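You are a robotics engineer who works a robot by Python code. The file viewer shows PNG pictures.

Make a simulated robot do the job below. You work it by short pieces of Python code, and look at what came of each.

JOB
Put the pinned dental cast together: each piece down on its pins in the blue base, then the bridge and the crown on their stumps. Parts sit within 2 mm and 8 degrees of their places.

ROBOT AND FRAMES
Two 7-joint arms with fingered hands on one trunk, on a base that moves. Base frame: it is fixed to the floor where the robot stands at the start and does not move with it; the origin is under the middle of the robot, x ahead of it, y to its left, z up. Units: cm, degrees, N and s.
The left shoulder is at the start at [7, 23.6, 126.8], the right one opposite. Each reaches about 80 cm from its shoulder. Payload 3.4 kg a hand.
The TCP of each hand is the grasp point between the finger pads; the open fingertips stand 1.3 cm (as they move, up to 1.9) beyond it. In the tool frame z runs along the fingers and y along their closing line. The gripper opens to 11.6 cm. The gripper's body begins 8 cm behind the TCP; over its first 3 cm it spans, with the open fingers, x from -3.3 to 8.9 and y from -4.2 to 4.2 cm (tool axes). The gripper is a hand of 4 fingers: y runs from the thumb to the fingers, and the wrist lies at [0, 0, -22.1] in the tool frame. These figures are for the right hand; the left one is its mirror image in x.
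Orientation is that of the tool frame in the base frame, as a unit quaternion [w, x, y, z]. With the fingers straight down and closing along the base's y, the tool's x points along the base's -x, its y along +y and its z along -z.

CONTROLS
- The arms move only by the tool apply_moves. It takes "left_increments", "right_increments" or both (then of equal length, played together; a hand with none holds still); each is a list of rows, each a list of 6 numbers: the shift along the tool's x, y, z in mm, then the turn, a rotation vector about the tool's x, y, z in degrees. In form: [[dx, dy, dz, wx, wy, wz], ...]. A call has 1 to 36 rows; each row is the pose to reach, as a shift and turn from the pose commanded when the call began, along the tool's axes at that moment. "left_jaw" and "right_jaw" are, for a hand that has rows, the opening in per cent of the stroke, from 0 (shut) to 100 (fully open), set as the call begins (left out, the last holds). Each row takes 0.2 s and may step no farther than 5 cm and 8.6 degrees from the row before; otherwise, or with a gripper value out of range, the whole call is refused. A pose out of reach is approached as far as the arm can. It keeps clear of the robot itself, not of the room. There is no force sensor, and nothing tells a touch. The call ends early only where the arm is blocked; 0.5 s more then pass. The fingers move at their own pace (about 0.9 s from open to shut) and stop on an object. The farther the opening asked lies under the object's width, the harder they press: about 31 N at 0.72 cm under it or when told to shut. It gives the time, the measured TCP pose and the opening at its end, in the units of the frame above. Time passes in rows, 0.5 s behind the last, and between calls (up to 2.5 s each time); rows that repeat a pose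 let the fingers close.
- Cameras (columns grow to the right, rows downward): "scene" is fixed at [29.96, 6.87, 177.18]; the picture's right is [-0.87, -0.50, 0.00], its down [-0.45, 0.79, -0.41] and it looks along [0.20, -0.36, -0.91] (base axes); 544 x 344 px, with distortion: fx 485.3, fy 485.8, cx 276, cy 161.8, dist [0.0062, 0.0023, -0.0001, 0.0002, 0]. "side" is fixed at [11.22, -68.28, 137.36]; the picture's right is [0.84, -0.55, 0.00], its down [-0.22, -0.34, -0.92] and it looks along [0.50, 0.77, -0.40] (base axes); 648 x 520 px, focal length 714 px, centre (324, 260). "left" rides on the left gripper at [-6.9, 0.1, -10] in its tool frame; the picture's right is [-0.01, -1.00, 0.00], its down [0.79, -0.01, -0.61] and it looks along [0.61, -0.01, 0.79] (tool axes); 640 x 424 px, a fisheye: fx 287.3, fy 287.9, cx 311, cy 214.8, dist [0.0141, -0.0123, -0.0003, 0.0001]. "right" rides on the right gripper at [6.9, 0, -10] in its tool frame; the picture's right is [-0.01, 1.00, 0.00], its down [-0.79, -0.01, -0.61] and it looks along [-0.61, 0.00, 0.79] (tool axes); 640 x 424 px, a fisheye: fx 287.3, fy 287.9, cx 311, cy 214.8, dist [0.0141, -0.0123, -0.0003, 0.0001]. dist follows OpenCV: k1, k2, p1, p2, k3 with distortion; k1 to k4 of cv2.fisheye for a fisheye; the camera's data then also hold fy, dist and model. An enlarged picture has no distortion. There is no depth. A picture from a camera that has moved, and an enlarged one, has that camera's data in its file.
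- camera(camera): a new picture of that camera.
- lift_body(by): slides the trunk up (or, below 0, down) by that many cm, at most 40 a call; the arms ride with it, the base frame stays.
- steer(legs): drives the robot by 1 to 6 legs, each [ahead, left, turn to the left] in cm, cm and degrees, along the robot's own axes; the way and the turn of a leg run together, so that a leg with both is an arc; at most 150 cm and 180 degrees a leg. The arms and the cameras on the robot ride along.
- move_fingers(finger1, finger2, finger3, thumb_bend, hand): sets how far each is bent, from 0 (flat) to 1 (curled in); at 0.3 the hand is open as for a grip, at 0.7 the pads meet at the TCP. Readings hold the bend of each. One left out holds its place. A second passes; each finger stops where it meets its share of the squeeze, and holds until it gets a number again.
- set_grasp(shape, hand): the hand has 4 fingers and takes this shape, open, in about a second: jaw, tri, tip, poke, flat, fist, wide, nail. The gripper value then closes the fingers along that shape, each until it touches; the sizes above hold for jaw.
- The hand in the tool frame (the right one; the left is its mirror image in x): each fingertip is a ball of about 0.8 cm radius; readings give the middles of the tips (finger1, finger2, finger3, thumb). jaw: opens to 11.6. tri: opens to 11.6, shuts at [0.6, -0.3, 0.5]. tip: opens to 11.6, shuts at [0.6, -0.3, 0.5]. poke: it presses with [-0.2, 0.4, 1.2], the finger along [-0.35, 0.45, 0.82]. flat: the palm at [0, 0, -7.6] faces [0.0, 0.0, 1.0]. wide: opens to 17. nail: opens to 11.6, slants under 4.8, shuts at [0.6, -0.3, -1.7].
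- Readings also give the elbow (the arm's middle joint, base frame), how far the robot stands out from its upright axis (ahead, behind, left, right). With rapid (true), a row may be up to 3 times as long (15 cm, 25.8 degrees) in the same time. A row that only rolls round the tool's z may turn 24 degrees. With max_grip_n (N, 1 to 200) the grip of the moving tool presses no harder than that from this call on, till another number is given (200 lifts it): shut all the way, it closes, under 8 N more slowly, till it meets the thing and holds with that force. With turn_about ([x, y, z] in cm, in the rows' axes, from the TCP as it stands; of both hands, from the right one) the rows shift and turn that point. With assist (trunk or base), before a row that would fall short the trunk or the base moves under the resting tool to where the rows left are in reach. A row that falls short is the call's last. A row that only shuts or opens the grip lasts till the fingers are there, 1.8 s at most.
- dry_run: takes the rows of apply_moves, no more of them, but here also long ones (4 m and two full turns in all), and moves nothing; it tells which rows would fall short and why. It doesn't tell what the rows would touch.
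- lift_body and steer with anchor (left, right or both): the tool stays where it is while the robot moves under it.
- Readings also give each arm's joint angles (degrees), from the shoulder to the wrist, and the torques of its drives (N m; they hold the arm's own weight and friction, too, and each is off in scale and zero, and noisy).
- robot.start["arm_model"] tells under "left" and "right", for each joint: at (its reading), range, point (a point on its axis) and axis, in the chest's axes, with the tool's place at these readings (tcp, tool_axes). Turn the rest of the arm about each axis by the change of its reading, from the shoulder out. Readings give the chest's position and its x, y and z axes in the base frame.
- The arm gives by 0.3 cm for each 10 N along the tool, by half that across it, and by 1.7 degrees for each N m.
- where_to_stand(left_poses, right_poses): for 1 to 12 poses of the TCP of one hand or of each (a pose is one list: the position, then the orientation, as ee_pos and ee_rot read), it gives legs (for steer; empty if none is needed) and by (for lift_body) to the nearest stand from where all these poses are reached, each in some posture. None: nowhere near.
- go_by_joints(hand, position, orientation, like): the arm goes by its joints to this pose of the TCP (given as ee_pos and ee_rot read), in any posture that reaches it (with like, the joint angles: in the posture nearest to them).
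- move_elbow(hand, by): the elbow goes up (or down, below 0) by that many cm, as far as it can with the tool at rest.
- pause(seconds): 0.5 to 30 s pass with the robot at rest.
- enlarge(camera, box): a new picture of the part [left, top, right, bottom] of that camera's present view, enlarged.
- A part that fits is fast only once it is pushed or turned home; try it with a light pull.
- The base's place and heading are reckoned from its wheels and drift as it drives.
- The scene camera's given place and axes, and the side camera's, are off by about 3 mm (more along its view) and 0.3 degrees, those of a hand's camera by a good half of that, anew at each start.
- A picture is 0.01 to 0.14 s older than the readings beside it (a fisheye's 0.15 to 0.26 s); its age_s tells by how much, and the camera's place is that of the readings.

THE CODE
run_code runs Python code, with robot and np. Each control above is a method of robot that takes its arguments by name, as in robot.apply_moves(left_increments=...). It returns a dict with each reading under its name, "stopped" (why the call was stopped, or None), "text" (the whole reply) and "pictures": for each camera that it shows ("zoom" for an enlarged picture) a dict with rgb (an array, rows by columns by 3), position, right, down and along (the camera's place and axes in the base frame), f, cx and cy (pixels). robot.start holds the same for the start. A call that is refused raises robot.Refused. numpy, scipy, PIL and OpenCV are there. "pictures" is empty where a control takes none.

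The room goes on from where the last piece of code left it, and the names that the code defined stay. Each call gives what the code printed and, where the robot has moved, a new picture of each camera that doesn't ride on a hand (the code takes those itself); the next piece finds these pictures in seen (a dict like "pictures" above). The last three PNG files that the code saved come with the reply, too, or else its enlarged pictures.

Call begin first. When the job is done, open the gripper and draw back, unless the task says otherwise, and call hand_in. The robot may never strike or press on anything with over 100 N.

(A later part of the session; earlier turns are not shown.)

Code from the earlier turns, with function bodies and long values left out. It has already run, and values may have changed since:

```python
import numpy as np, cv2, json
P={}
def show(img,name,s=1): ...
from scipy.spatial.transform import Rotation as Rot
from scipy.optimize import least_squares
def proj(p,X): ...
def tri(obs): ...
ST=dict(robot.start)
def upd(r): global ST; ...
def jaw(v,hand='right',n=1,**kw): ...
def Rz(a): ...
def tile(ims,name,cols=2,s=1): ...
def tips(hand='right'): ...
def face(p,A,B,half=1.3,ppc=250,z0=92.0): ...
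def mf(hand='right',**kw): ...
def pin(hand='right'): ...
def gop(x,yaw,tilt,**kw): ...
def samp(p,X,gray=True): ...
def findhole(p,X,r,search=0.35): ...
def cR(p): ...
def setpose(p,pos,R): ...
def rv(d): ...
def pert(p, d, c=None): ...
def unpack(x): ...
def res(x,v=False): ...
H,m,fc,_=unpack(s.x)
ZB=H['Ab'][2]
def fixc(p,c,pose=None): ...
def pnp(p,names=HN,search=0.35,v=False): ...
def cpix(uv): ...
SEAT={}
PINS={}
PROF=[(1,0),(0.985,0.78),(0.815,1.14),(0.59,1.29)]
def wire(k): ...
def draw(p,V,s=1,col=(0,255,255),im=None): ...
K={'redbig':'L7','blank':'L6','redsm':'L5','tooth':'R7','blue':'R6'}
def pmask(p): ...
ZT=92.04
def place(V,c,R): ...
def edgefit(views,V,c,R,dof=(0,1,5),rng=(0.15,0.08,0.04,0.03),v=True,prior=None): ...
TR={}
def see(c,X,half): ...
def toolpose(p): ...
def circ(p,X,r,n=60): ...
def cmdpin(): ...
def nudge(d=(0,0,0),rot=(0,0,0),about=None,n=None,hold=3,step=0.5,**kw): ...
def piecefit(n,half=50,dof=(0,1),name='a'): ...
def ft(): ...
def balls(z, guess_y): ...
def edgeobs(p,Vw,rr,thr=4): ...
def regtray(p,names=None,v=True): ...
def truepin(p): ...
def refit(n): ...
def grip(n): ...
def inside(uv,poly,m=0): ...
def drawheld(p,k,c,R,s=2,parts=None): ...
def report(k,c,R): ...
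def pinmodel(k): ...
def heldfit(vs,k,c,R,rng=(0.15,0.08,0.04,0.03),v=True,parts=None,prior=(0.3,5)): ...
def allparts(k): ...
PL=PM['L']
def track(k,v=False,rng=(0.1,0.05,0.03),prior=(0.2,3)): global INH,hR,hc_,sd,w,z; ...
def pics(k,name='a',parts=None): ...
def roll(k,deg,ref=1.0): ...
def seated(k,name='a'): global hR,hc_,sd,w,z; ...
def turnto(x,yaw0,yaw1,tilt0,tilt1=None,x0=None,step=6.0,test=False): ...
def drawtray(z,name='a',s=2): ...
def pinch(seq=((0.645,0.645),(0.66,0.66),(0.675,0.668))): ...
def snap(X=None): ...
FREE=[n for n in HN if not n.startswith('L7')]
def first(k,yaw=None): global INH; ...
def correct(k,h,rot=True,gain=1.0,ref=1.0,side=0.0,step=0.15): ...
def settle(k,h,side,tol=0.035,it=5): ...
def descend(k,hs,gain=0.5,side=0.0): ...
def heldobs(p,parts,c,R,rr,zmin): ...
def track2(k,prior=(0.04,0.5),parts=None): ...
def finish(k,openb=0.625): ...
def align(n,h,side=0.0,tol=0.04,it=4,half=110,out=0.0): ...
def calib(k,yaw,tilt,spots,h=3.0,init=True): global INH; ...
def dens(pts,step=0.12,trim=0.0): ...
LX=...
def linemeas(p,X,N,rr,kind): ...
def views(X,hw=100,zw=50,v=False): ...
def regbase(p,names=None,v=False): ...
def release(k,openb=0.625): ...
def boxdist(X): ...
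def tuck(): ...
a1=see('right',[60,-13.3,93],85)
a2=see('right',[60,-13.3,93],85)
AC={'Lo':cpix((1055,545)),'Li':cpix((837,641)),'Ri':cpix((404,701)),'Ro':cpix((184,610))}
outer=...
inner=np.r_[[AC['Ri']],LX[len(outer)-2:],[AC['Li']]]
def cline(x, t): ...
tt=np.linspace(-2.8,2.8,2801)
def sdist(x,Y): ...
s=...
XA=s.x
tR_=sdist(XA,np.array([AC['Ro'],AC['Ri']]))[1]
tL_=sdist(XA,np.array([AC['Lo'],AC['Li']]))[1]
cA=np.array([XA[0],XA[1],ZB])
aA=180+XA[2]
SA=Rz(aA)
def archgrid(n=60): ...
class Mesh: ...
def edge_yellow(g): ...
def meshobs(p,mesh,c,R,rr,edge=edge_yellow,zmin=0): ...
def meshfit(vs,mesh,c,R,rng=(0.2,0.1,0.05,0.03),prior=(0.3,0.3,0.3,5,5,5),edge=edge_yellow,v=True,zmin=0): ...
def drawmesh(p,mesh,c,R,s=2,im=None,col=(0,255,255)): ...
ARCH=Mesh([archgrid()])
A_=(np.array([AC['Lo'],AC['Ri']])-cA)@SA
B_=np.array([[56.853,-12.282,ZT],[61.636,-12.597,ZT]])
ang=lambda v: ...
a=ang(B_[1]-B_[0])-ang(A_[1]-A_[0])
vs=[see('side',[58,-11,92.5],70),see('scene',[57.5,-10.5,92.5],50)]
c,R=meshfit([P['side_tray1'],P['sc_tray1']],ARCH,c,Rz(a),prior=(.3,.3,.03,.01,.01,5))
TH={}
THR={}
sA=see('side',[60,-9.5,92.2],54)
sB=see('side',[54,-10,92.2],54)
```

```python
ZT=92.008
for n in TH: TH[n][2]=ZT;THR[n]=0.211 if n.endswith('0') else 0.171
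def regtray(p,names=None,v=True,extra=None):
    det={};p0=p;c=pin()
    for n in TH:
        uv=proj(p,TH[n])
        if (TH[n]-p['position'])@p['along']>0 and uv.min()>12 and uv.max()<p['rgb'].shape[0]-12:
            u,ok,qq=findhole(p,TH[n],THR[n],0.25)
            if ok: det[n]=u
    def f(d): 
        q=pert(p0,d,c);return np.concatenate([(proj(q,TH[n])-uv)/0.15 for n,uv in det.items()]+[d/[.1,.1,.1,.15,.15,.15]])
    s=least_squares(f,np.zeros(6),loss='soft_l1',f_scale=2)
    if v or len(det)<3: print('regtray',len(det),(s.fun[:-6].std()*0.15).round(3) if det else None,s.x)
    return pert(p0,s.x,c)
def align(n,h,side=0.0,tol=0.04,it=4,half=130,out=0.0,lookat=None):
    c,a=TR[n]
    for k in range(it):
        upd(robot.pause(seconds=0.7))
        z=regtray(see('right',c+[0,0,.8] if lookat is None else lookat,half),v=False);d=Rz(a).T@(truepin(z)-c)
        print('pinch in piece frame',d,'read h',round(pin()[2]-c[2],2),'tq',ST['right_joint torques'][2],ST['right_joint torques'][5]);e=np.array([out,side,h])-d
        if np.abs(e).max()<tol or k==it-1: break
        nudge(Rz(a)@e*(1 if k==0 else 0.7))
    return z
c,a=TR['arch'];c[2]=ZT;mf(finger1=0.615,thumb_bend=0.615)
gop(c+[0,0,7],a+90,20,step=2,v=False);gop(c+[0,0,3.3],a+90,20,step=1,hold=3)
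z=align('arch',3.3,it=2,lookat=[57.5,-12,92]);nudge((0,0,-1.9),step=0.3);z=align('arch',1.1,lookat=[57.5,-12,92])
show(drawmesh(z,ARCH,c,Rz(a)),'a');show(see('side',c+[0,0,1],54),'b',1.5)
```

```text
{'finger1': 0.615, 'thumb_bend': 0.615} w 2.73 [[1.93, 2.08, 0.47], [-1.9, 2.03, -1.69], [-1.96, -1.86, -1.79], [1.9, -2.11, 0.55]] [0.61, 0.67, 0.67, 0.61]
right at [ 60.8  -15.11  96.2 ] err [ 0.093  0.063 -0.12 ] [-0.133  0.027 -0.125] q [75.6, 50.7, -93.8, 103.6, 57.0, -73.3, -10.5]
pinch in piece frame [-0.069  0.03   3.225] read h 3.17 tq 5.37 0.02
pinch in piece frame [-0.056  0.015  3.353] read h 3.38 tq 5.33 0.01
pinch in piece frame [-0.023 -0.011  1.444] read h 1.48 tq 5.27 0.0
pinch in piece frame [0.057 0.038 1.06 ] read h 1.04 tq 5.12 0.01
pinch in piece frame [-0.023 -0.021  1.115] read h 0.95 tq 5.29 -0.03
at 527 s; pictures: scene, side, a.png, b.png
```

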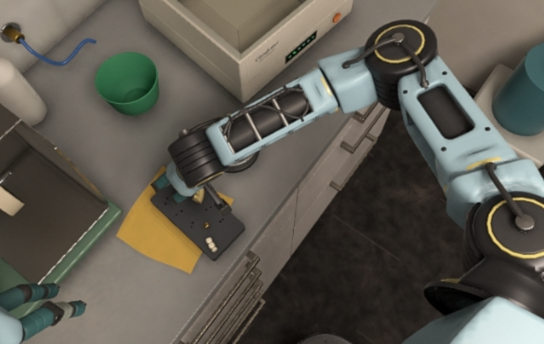

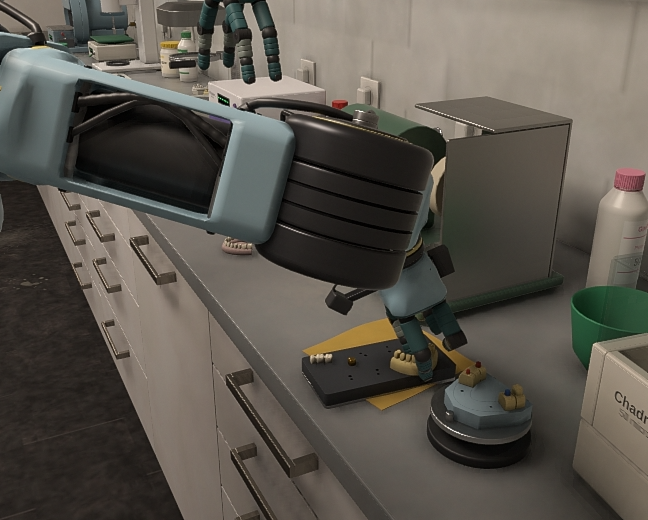

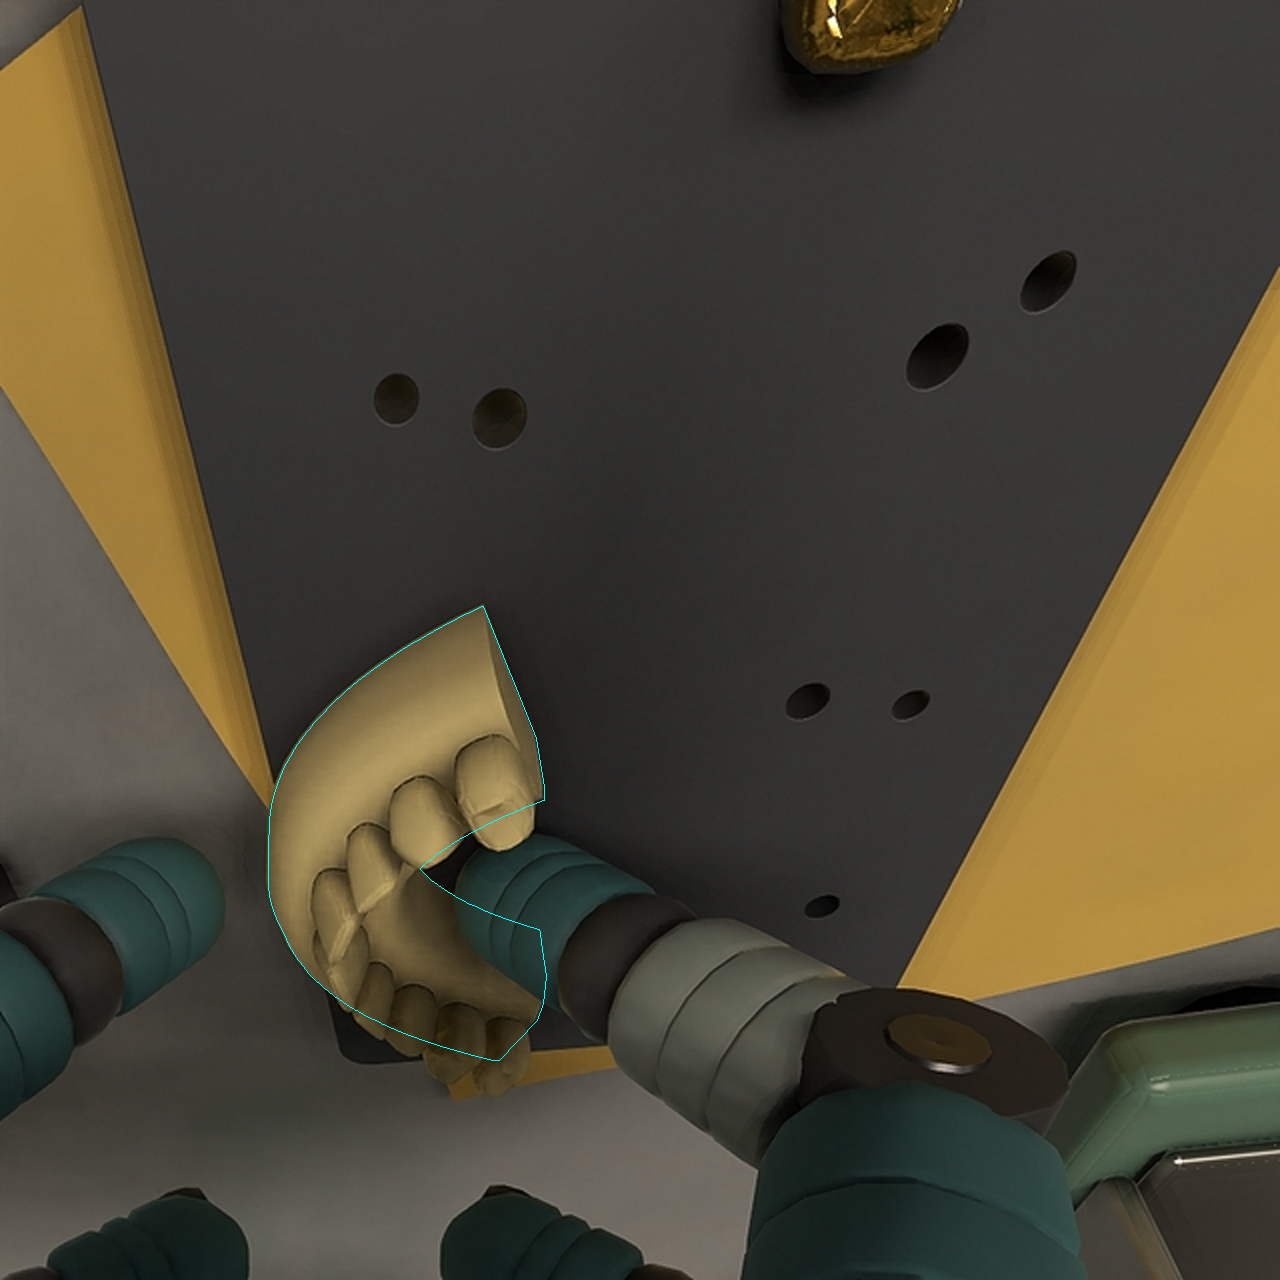

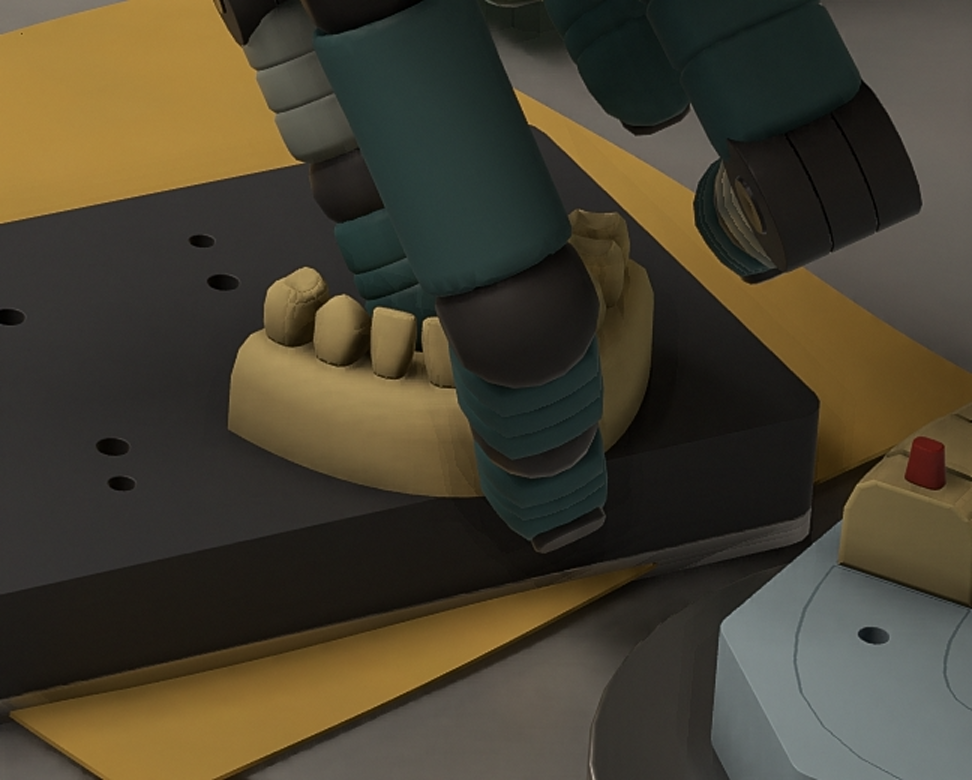

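```python
def archtray(c0,R0_,prior=(.3,.3,.3,4,4,4)):
    global zz,ss_
    upd(robot.pause(seconds=0.7));w=regtray(see('right',[57.5,-12,92],130),v=False);zz=setpose(see('right',c0+R0_@[-1,0,0.3],85),w['position'],cR(w));ss_=see('side',c0+R0_@[-1,0,0.3],54)
    c1,R1=meshfit([zz,ss_],ARCH,c0,R0_,prior=prior);S=Rz(TR['arch'][1])
    print('arch',S.T@(c1-TR['arch'][0]),np.degrees(Rot.from_matrix(S.T@R1).as_rotvec()),'pinch in arch',R1.T@(truepin(w)-c1));return c1,R1
pinch(((0.64,0.64),(0.655,0.655),(0.675,0.665)))
c1,R1=archtray(c,Rz(a));ims=[drawmesh(zz,ARCH,c1,R1,1),drawmesh(ss_,ARCH,c1,R1,1)]
nudge((0,0,0.4),step=0.1);ft();c1,R1=archtray(c1+[0,0,.25],R1);ims+=[drawmesh(zz,ARCH,c1,R1,1),drawmesh(ss_,ARCH,c1,R1,1)]
tile(ims,'a',2,1.3)
```

```text
tips [1.92, 1.33, 0.51] [1.89, -1.53, 0.14] pin [ 59.219 -14.483  93.117] err [ 0.084  0.167 -0.05 ] tq [10.54, 1.95, 4.78, 0.53, -0.23, -0.35, -0.06]
meshfit [(80, 0.002, 0.002), (87, -0.005, 0.005)]
arch [ 0.071 -0.058 -0.001] [-0.182  0.147 -1.033] pinch in arch [-0.156  0.028  1.13 ]
tips [1.93, 1.24, 0.48] [1.89, -1.53, 0.14] pin [ 59.269 -14.563  93.447] err [ 0.134  0.087 -0.12 ] tq [10.97, 0.93, 5.32, 0.67, -0.27, -0.17, -0.05]
meshfit [(77, 0.002, 0.002), (63, -0.004, 0.005)]
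arch [ 0.083 -0.091  0.292] [-0.674 -0.371 -0.854] pinch in arch [-0.177  0.027  1.153]
at 533 s; pictures: scene, side, a.png
```

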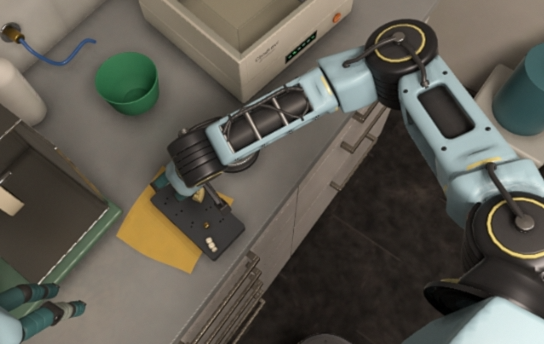

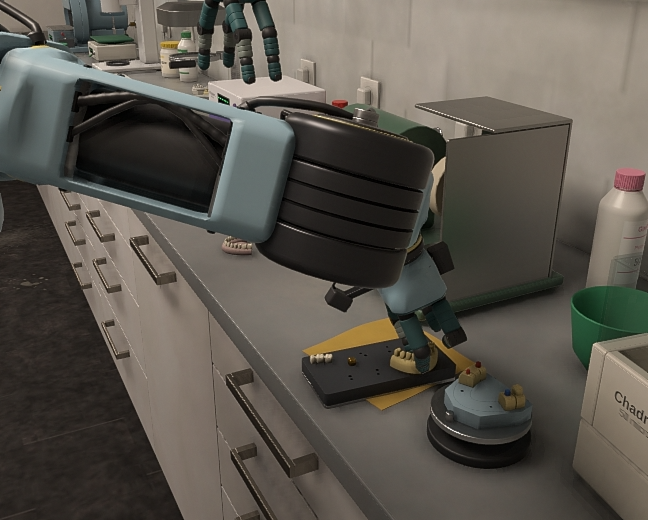

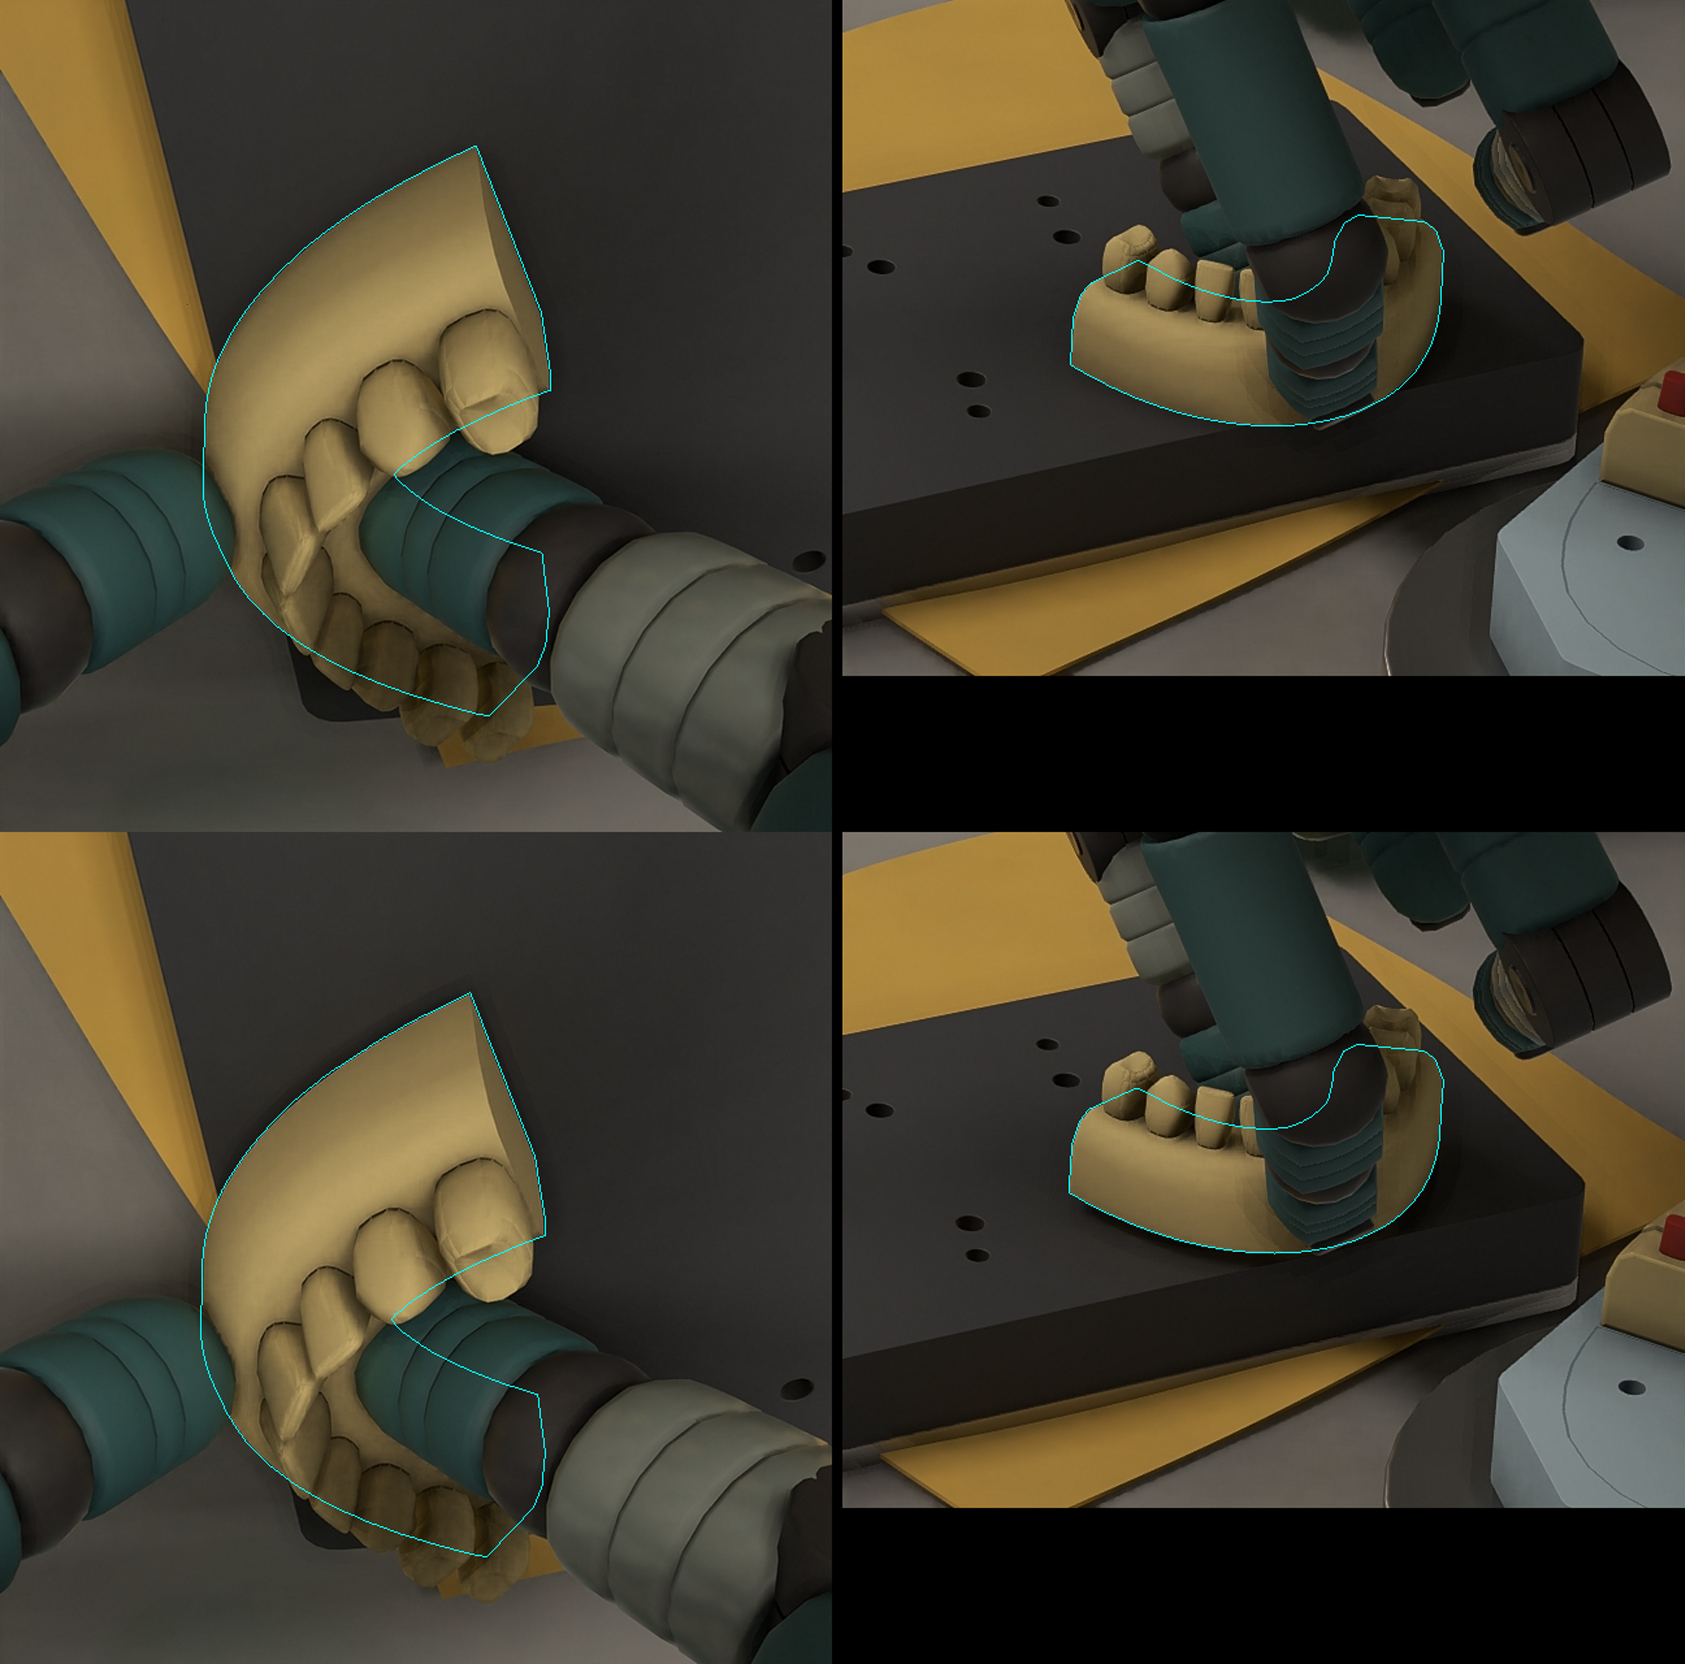

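```python
nudge(Rz(a)@[-0.06,0.05,0.75],step=0.12);ft();c1,R1=archtray(c1+[0,0,.75],R1)
upd(robot.pause(seconds=8));c1,R1=archtray(c1,R1)
nudge((0,0,1.2),step=0.15);ft();c1,R1=archtray(c1+[0,0,1.2],R1)
tile([drawmesh(zz,ARCH,c1,R1,1),drawmesh(ss_,ARCH,c1,R1,1)],'a',2,1.4)
```

```text
tips [1.93, 1.24, 0.48] [1.89, -1.53, 0.14] pin [ 59.229 -14.564  94.337] err [0.026 0.046 0.019] tq [11.2, 1.22, 5.43, 0.79, -0.28, 0.01, -0.06]
meshfit [(80, 0.003, 0.003), (57, -0.004, 0.006)]
arch [ 0.109 -0.062  1.066] [-1.751 -2.356 -2.562] pinch in arch [-0.193  0.022  1.216]
meshfit [(80, 0.001, 0.003), (52, -0.004, 0.005)]
arch [ 0.11  -0.066  1.059] [-1.929 -2.411 -2.701] pinch in arch [-0.196  0.023  1.223]
tips [1.93, 1.24, 0.48] [1.89, -1.53, 0.14] pin [ 59.209 -14.654  95.467] err [ 0.006 -0.044 -0.051] tq [11.06, 0.74, 5.39, 0.67, -0.27, 0.01, -0.04]
meshfit [(82, 0.004, 0.004), (84, -0.003, 0.004)]
arch [ 0.136 -0.047  2.271] [-1.692 -2.531 -2.399] pinch in arch [-0.196  0.02   1.235]
at 548 s; pictures: scene, side, a.png
```

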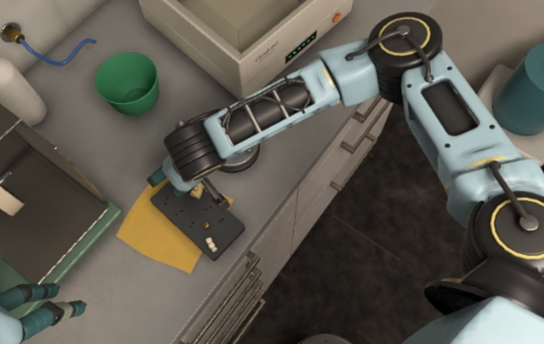

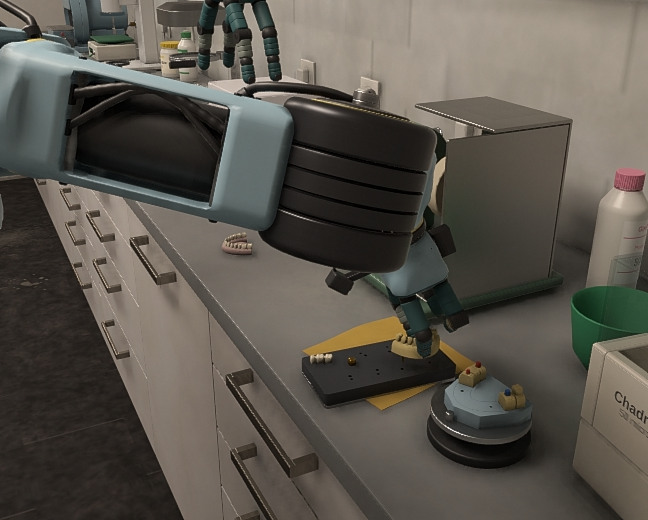

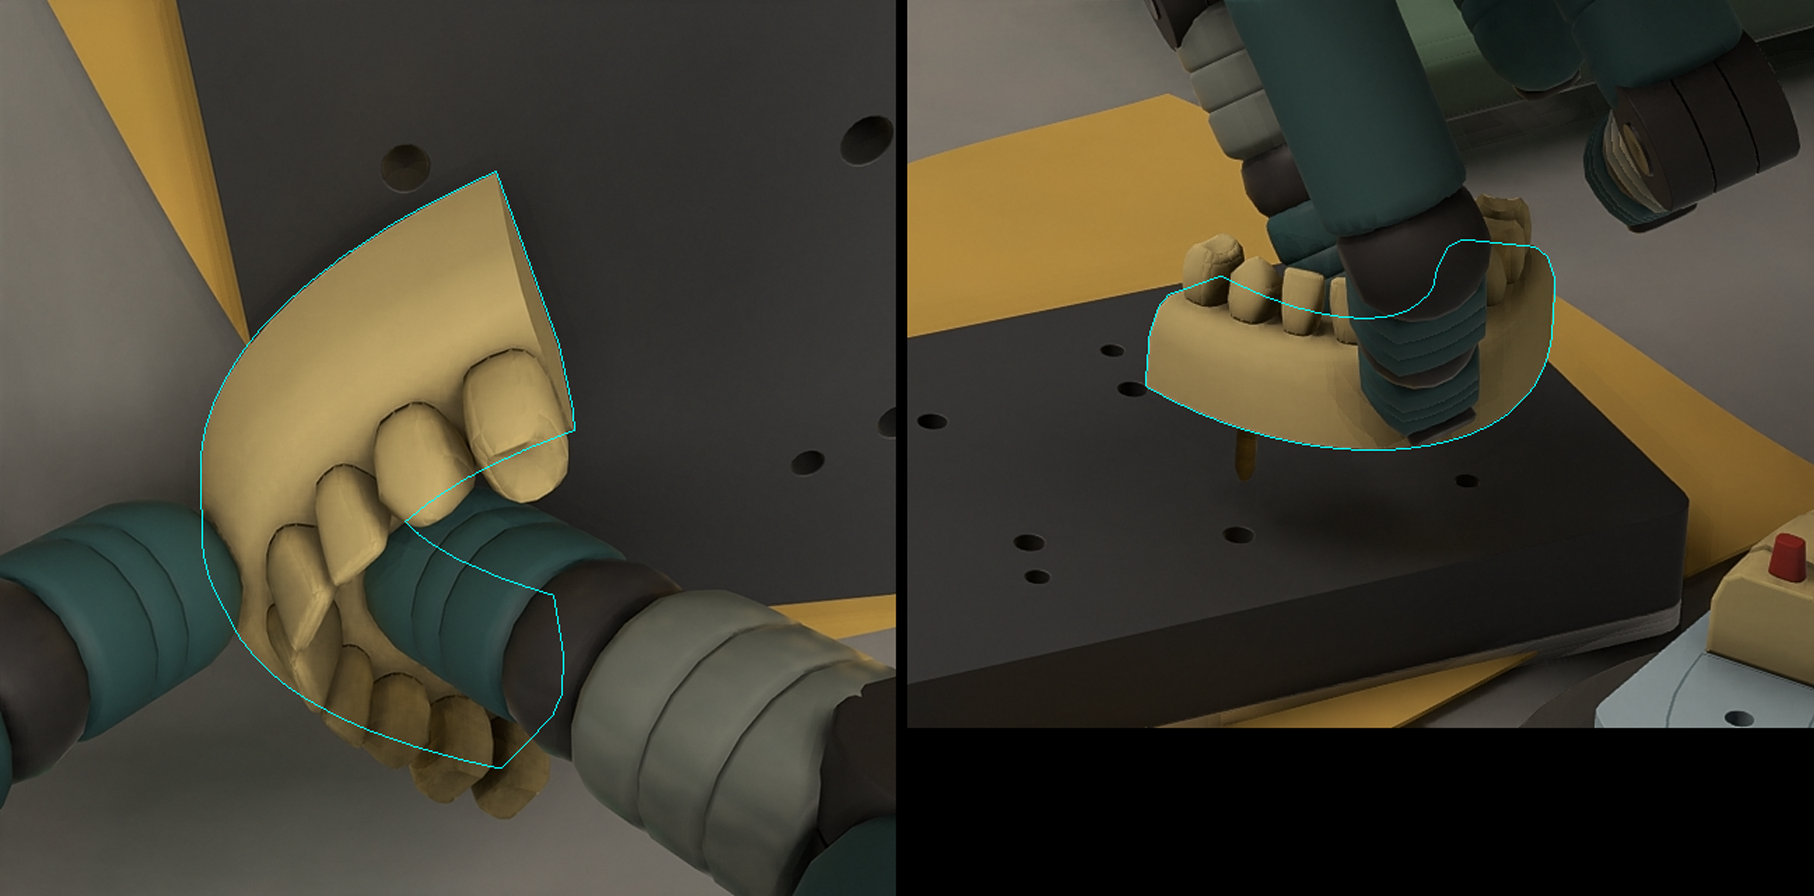

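```python
z0=zz;upd(robot.pause(seconds=10));ft();c1,R1=archtray(c1,R1)
d=np.abs(zz['rgb'].astype(int)-z0['rgb'].astype(int)).sum(2)
g0,g1=[cv2.cvtColor(q['rgb'],cv2.COLOR_RGB2GRAY) for q in(z0,zz)]
fl=cv2.calcOpticalFlowPyrLK(g0,g1,np.float32([[355,123],[370,355],[243,415],[305,372],[215,440]]),None);print(fl[0]-np.float32([[355,123],[370,355],[243,415],[305,372],[215,440]]),zz['f']/11.5)
```

```text
tips [1.93, 1.24, 0.48] [1.89, -1.53, 0.14] pin [ 59.199 -14.654  95.457] err [-0.004 -0.044 -0.061] tq [11.17, 0.8, 5.45, 0.73, -0.25, 0.0, -0.05]
meshfit [(83, 0.004, 0.004), (84, -0.003, 0.004)]
arch [ 0.138 -0.049  2.27 ] [-1.728 -2.593 -2.392] pinch in arch [-0.197  0.02   1.237]
[[ 3.937 -0.738]
 [ 4.044 -0.449]
 [ 3.806 -0.367]
 [ 3.854 -0.47 ]
 [ 3.41   0.255]] 80.8
at 559 s; pictures: scene, side, 947_zoom.png, 948_zoom.png, 949_zoom.png
```

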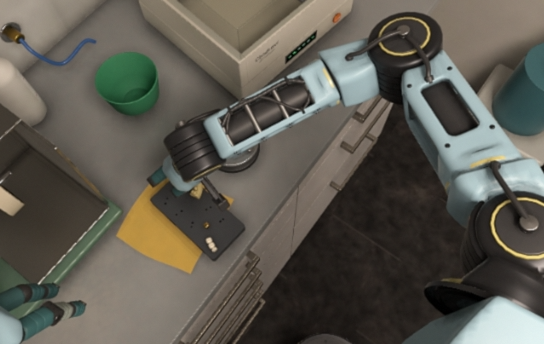

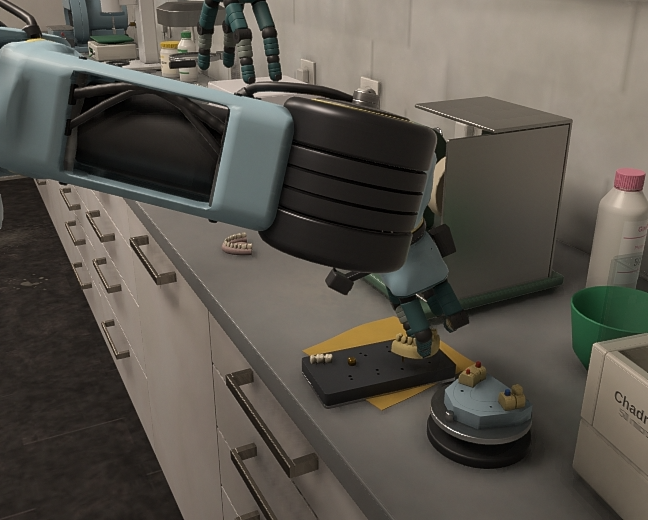

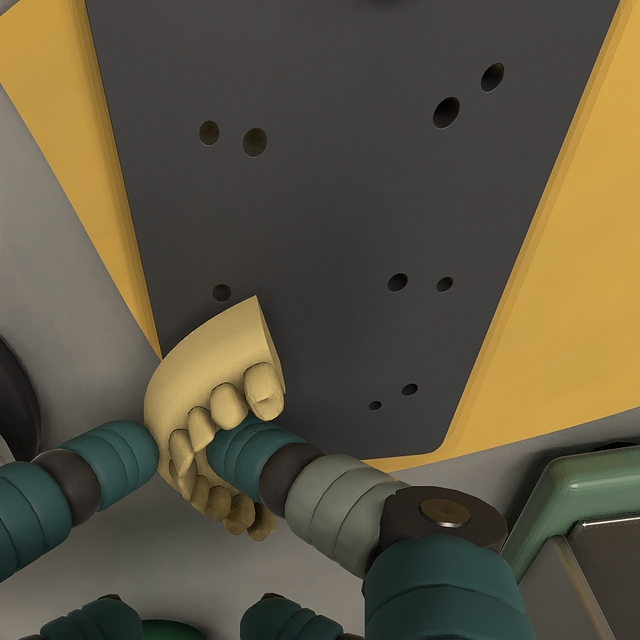

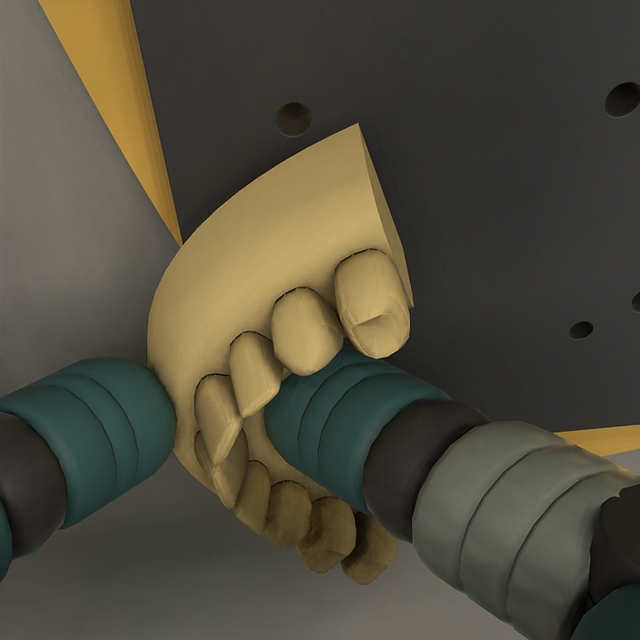

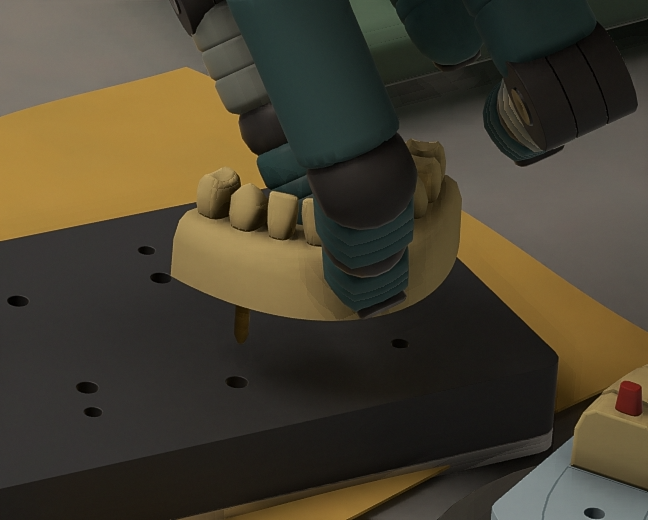

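```python
import inspect
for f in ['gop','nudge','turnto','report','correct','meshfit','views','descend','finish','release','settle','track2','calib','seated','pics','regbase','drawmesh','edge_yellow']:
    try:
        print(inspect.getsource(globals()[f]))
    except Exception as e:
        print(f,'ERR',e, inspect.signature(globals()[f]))
print(c1,R1)
```

```text
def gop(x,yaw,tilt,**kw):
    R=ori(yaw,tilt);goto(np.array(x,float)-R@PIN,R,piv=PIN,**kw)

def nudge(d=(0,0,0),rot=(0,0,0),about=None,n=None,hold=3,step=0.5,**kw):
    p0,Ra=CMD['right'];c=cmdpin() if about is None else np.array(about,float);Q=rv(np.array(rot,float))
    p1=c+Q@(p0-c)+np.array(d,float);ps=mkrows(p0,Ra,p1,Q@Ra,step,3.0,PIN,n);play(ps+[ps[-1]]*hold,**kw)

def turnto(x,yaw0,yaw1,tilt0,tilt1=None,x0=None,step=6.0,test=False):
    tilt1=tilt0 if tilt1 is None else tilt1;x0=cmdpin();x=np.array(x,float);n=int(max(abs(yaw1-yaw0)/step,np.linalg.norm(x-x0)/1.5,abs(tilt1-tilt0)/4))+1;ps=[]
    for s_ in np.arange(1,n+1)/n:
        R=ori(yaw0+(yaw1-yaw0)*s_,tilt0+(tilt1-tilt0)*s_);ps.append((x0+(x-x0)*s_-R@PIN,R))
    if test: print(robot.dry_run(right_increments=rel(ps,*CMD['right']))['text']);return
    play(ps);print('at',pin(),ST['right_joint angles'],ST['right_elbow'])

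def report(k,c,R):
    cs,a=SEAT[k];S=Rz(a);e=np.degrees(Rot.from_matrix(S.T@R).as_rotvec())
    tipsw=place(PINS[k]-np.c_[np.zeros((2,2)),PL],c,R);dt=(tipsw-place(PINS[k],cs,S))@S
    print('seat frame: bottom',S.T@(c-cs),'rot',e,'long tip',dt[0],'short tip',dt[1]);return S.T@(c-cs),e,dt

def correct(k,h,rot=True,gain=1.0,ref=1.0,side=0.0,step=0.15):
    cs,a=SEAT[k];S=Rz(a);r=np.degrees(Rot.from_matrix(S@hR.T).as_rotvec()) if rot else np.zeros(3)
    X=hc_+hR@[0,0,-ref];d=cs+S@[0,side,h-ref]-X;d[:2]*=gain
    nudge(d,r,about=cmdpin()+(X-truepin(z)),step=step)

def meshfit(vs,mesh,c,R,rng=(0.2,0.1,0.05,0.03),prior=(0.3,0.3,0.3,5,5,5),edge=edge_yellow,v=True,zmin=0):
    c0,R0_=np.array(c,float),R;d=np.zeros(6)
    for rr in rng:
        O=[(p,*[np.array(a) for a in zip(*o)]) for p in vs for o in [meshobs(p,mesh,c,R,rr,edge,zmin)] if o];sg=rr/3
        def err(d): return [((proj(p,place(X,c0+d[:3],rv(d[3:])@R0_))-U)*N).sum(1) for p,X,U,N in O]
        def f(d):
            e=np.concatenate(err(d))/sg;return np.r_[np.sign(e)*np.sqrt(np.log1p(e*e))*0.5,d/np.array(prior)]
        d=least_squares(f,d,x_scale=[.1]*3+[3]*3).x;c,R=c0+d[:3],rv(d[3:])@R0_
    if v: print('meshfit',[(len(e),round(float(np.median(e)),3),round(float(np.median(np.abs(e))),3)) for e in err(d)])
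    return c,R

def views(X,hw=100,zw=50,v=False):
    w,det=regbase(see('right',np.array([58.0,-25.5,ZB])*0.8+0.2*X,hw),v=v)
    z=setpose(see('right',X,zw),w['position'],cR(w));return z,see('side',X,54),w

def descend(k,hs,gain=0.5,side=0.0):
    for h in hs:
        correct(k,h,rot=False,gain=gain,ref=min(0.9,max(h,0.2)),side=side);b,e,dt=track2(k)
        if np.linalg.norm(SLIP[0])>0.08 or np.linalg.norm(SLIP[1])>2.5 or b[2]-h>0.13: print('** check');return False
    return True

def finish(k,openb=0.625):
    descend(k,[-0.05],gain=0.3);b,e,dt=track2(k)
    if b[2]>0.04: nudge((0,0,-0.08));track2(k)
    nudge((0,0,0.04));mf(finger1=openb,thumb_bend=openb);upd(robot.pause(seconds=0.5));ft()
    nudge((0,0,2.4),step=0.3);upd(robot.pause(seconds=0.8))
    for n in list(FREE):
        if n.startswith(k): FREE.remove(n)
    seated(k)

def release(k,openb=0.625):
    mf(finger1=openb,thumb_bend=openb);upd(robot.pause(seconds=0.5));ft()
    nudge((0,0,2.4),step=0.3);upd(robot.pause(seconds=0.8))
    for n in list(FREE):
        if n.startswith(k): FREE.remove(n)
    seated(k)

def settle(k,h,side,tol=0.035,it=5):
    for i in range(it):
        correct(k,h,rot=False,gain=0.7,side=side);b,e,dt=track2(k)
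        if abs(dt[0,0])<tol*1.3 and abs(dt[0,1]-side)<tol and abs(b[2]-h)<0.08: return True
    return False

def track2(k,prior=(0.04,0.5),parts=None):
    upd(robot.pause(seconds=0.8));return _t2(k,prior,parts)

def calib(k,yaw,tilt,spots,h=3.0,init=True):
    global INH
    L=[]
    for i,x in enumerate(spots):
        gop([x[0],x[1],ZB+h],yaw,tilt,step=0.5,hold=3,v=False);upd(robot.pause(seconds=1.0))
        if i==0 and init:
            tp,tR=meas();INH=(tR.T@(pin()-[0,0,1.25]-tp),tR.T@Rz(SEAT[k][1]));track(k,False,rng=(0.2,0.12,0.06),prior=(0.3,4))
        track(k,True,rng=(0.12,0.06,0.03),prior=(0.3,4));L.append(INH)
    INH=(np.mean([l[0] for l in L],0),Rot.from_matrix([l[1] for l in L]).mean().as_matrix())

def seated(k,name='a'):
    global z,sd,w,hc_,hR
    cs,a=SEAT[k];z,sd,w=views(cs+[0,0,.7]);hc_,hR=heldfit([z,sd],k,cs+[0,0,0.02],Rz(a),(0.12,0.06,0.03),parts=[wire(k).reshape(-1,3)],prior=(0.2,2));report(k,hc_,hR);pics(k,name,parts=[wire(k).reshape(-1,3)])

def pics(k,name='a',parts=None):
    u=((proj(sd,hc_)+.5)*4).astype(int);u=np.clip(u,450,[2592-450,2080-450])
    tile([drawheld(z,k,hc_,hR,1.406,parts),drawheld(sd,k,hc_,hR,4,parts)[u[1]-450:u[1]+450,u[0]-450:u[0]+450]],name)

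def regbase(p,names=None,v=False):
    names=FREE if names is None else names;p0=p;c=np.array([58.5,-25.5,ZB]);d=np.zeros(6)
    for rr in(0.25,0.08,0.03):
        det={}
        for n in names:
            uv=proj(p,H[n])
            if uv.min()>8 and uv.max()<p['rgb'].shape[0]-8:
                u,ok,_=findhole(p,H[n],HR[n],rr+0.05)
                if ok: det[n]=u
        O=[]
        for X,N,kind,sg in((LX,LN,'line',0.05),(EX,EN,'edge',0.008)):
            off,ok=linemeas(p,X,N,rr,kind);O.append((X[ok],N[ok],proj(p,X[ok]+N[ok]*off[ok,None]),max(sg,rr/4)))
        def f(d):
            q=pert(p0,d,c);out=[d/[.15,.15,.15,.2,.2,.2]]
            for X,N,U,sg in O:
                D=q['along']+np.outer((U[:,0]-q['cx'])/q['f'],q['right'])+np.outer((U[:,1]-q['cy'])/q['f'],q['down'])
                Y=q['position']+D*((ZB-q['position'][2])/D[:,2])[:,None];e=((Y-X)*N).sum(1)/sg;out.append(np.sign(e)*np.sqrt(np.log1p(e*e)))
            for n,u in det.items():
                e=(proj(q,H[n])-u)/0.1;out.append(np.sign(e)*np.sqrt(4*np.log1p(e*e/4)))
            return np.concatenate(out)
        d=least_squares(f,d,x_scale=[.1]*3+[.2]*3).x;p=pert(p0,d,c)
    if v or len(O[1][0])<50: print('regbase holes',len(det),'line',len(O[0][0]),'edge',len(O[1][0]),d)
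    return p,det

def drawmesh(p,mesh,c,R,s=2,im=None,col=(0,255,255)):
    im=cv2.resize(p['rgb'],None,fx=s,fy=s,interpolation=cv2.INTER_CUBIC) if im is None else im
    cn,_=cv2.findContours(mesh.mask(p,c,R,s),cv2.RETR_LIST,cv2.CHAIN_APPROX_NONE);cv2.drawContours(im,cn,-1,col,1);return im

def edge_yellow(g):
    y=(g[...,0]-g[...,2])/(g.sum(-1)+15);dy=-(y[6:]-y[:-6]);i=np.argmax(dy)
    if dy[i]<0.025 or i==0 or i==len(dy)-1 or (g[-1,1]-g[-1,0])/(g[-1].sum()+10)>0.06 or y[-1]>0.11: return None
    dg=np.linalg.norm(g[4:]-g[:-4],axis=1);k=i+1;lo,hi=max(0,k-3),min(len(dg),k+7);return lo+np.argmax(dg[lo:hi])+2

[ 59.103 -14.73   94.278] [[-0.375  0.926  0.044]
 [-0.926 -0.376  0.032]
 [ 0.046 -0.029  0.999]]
at 559 s; pictures: none, as the robot has not moved
```

```python
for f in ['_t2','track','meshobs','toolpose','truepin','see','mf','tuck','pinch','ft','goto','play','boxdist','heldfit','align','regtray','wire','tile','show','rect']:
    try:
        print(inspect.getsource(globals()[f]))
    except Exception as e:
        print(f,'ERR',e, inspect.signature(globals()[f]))
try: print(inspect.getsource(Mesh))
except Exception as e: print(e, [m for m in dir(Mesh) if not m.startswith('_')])
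print(FREE,PL,SEAT['A'],PINS['A'])
tile([drawmesh(zz,ARCH,c1,R1,1.4)],'a')
```

```text
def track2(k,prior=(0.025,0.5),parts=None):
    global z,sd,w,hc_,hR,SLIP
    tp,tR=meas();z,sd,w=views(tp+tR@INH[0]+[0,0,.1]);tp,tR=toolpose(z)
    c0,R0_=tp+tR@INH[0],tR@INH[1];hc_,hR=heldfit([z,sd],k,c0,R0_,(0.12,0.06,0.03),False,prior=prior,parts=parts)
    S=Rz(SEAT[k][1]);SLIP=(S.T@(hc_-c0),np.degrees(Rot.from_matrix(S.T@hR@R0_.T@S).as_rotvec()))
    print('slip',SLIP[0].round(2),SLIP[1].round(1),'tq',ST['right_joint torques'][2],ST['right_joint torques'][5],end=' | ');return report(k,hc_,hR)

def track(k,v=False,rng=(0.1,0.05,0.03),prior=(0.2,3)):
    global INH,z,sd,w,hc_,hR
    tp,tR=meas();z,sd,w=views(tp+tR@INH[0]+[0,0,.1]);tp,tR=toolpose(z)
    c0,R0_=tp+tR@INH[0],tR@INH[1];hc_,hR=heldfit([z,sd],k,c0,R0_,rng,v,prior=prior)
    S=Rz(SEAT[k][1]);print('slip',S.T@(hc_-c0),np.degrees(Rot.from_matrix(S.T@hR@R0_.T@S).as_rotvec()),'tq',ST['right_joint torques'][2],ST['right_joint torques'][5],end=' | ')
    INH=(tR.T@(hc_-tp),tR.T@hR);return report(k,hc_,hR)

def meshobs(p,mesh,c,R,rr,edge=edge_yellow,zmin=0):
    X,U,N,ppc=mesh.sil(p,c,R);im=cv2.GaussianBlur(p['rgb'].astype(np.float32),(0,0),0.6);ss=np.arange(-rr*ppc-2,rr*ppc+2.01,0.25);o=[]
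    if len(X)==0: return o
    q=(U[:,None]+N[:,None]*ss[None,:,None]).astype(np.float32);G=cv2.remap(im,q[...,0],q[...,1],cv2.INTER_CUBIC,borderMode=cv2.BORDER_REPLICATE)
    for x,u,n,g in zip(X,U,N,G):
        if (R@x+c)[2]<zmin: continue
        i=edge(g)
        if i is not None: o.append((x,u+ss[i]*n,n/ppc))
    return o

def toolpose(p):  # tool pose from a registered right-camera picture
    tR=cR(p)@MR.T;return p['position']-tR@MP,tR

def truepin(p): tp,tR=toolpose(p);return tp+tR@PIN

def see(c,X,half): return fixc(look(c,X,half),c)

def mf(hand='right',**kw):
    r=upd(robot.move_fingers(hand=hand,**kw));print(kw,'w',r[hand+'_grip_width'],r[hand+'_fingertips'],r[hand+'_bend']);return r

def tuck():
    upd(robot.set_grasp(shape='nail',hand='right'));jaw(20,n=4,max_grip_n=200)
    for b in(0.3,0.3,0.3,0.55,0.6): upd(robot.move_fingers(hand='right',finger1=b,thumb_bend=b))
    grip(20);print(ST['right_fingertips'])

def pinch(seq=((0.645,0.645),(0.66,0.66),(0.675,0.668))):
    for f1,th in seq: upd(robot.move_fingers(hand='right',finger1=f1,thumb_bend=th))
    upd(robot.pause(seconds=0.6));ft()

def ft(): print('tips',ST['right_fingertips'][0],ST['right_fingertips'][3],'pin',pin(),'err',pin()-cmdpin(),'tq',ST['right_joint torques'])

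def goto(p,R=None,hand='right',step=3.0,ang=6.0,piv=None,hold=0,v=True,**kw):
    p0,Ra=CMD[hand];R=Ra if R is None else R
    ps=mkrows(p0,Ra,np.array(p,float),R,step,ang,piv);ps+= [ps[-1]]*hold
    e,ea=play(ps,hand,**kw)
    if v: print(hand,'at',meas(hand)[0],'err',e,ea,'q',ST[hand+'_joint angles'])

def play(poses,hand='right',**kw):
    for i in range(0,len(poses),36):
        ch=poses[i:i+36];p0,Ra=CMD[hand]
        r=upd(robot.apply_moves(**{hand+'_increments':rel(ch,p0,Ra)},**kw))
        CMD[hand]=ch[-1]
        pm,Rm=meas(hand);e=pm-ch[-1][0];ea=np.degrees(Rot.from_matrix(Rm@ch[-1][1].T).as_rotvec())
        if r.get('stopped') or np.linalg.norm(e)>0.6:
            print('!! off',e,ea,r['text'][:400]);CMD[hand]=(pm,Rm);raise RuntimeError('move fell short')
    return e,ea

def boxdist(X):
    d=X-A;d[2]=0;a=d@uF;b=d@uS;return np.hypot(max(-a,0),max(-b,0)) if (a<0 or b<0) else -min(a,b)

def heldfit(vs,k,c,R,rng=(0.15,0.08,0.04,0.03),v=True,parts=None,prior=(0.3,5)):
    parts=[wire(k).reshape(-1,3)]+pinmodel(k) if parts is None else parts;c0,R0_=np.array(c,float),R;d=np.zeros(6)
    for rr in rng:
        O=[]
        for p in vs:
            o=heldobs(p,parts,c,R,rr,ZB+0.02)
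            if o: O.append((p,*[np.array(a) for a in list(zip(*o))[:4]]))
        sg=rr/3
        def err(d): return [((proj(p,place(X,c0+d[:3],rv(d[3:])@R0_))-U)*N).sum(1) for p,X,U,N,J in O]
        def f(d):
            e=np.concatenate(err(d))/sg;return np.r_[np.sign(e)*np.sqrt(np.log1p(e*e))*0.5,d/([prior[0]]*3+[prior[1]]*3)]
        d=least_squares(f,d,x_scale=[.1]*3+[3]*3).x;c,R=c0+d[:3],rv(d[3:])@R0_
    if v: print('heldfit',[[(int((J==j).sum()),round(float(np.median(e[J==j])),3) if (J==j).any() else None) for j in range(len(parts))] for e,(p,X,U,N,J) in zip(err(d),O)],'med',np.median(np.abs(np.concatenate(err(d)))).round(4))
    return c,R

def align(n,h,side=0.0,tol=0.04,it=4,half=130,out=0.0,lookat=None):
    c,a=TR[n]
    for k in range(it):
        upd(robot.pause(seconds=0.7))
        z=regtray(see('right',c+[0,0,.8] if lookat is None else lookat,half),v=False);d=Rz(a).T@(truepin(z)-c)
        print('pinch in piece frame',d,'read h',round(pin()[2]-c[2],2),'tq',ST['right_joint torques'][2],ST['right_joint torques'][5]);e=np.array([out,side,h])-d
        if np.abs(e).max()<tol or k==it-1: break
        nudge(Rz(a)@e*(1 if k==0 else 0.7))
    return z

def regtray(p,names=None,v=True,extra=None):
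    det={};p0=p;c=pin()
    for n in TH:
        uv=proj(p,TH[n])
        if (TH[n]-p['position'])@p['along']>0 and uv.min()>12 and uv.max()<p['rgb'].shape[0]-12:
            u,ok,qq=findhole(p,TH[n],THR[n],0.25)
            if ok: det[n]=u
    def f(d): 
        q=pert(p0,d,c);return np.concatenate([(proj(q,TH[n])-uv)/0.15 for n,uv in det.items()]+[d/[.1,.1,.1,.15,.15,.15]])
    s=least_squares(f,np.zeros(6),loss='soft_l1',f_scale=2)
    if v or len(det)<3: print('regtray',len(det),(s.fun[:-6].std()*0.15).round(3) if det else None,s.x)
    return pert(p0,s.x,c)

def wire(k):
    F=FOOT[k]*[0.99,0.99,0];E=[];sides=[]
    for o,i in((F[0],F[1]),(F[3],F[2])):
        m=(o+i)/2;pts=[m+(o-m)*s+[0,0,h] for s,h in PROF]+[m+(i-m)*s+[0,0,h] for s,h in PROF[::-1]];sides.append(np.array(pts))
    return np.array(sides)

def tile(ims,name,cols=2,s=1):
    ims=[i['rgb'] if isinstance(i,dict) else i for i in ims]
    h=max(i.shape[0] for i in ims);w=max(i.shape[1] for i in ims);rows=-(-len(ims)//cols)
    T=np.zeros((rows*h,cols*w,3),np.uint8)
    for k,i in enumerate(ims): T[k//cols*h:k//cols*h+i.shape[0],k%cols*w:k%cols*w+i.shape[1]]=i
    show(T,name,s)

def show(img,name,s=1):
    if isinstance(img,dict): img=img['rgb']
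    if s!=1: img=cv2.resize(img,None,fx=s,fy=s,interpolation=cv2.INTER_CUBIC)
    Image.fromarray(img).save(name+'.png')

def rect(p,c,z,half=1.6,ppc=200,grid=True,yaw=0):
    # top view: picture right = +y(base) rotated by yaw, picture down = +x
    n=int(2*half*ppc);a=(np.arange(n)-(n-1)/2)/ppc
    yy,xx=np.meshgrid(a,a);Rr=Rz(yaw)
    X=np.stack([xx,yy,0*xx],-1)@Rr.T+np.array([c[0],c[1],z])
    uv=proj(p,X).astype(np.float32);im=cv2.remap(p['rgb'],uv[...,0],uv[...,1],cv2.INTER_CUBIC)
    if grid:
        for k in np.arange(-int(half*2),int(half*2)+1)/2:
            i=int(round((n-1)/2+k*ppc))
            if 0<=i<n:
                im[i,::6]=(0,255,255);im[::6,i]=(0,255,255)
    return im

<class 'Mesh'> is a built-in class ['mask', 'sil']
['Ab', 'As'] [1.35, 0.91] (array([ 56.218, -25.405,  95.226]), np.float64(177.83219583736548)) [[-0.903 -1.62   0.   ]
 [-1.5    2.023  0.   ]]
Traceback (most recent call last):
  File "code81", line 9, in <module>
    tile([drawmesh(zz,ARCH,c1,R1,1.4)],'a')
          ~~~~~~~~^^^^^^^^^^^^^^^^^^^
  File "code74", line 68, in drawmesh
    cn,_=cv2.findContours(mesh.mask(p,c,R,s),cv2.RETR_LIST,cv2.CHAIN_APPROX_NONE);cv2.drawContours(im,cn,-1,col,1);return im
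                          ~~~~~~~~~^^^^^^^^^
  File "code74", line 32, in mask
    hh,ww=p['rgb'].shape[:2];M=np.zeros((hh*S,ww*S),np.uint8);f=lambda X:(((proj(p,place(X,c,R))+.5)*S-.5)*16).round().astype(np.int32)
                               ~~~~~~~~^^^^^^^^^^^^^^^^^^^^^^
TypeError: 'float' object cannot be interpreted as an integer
at 559 s; pictures: none, as the robot has not moved
```

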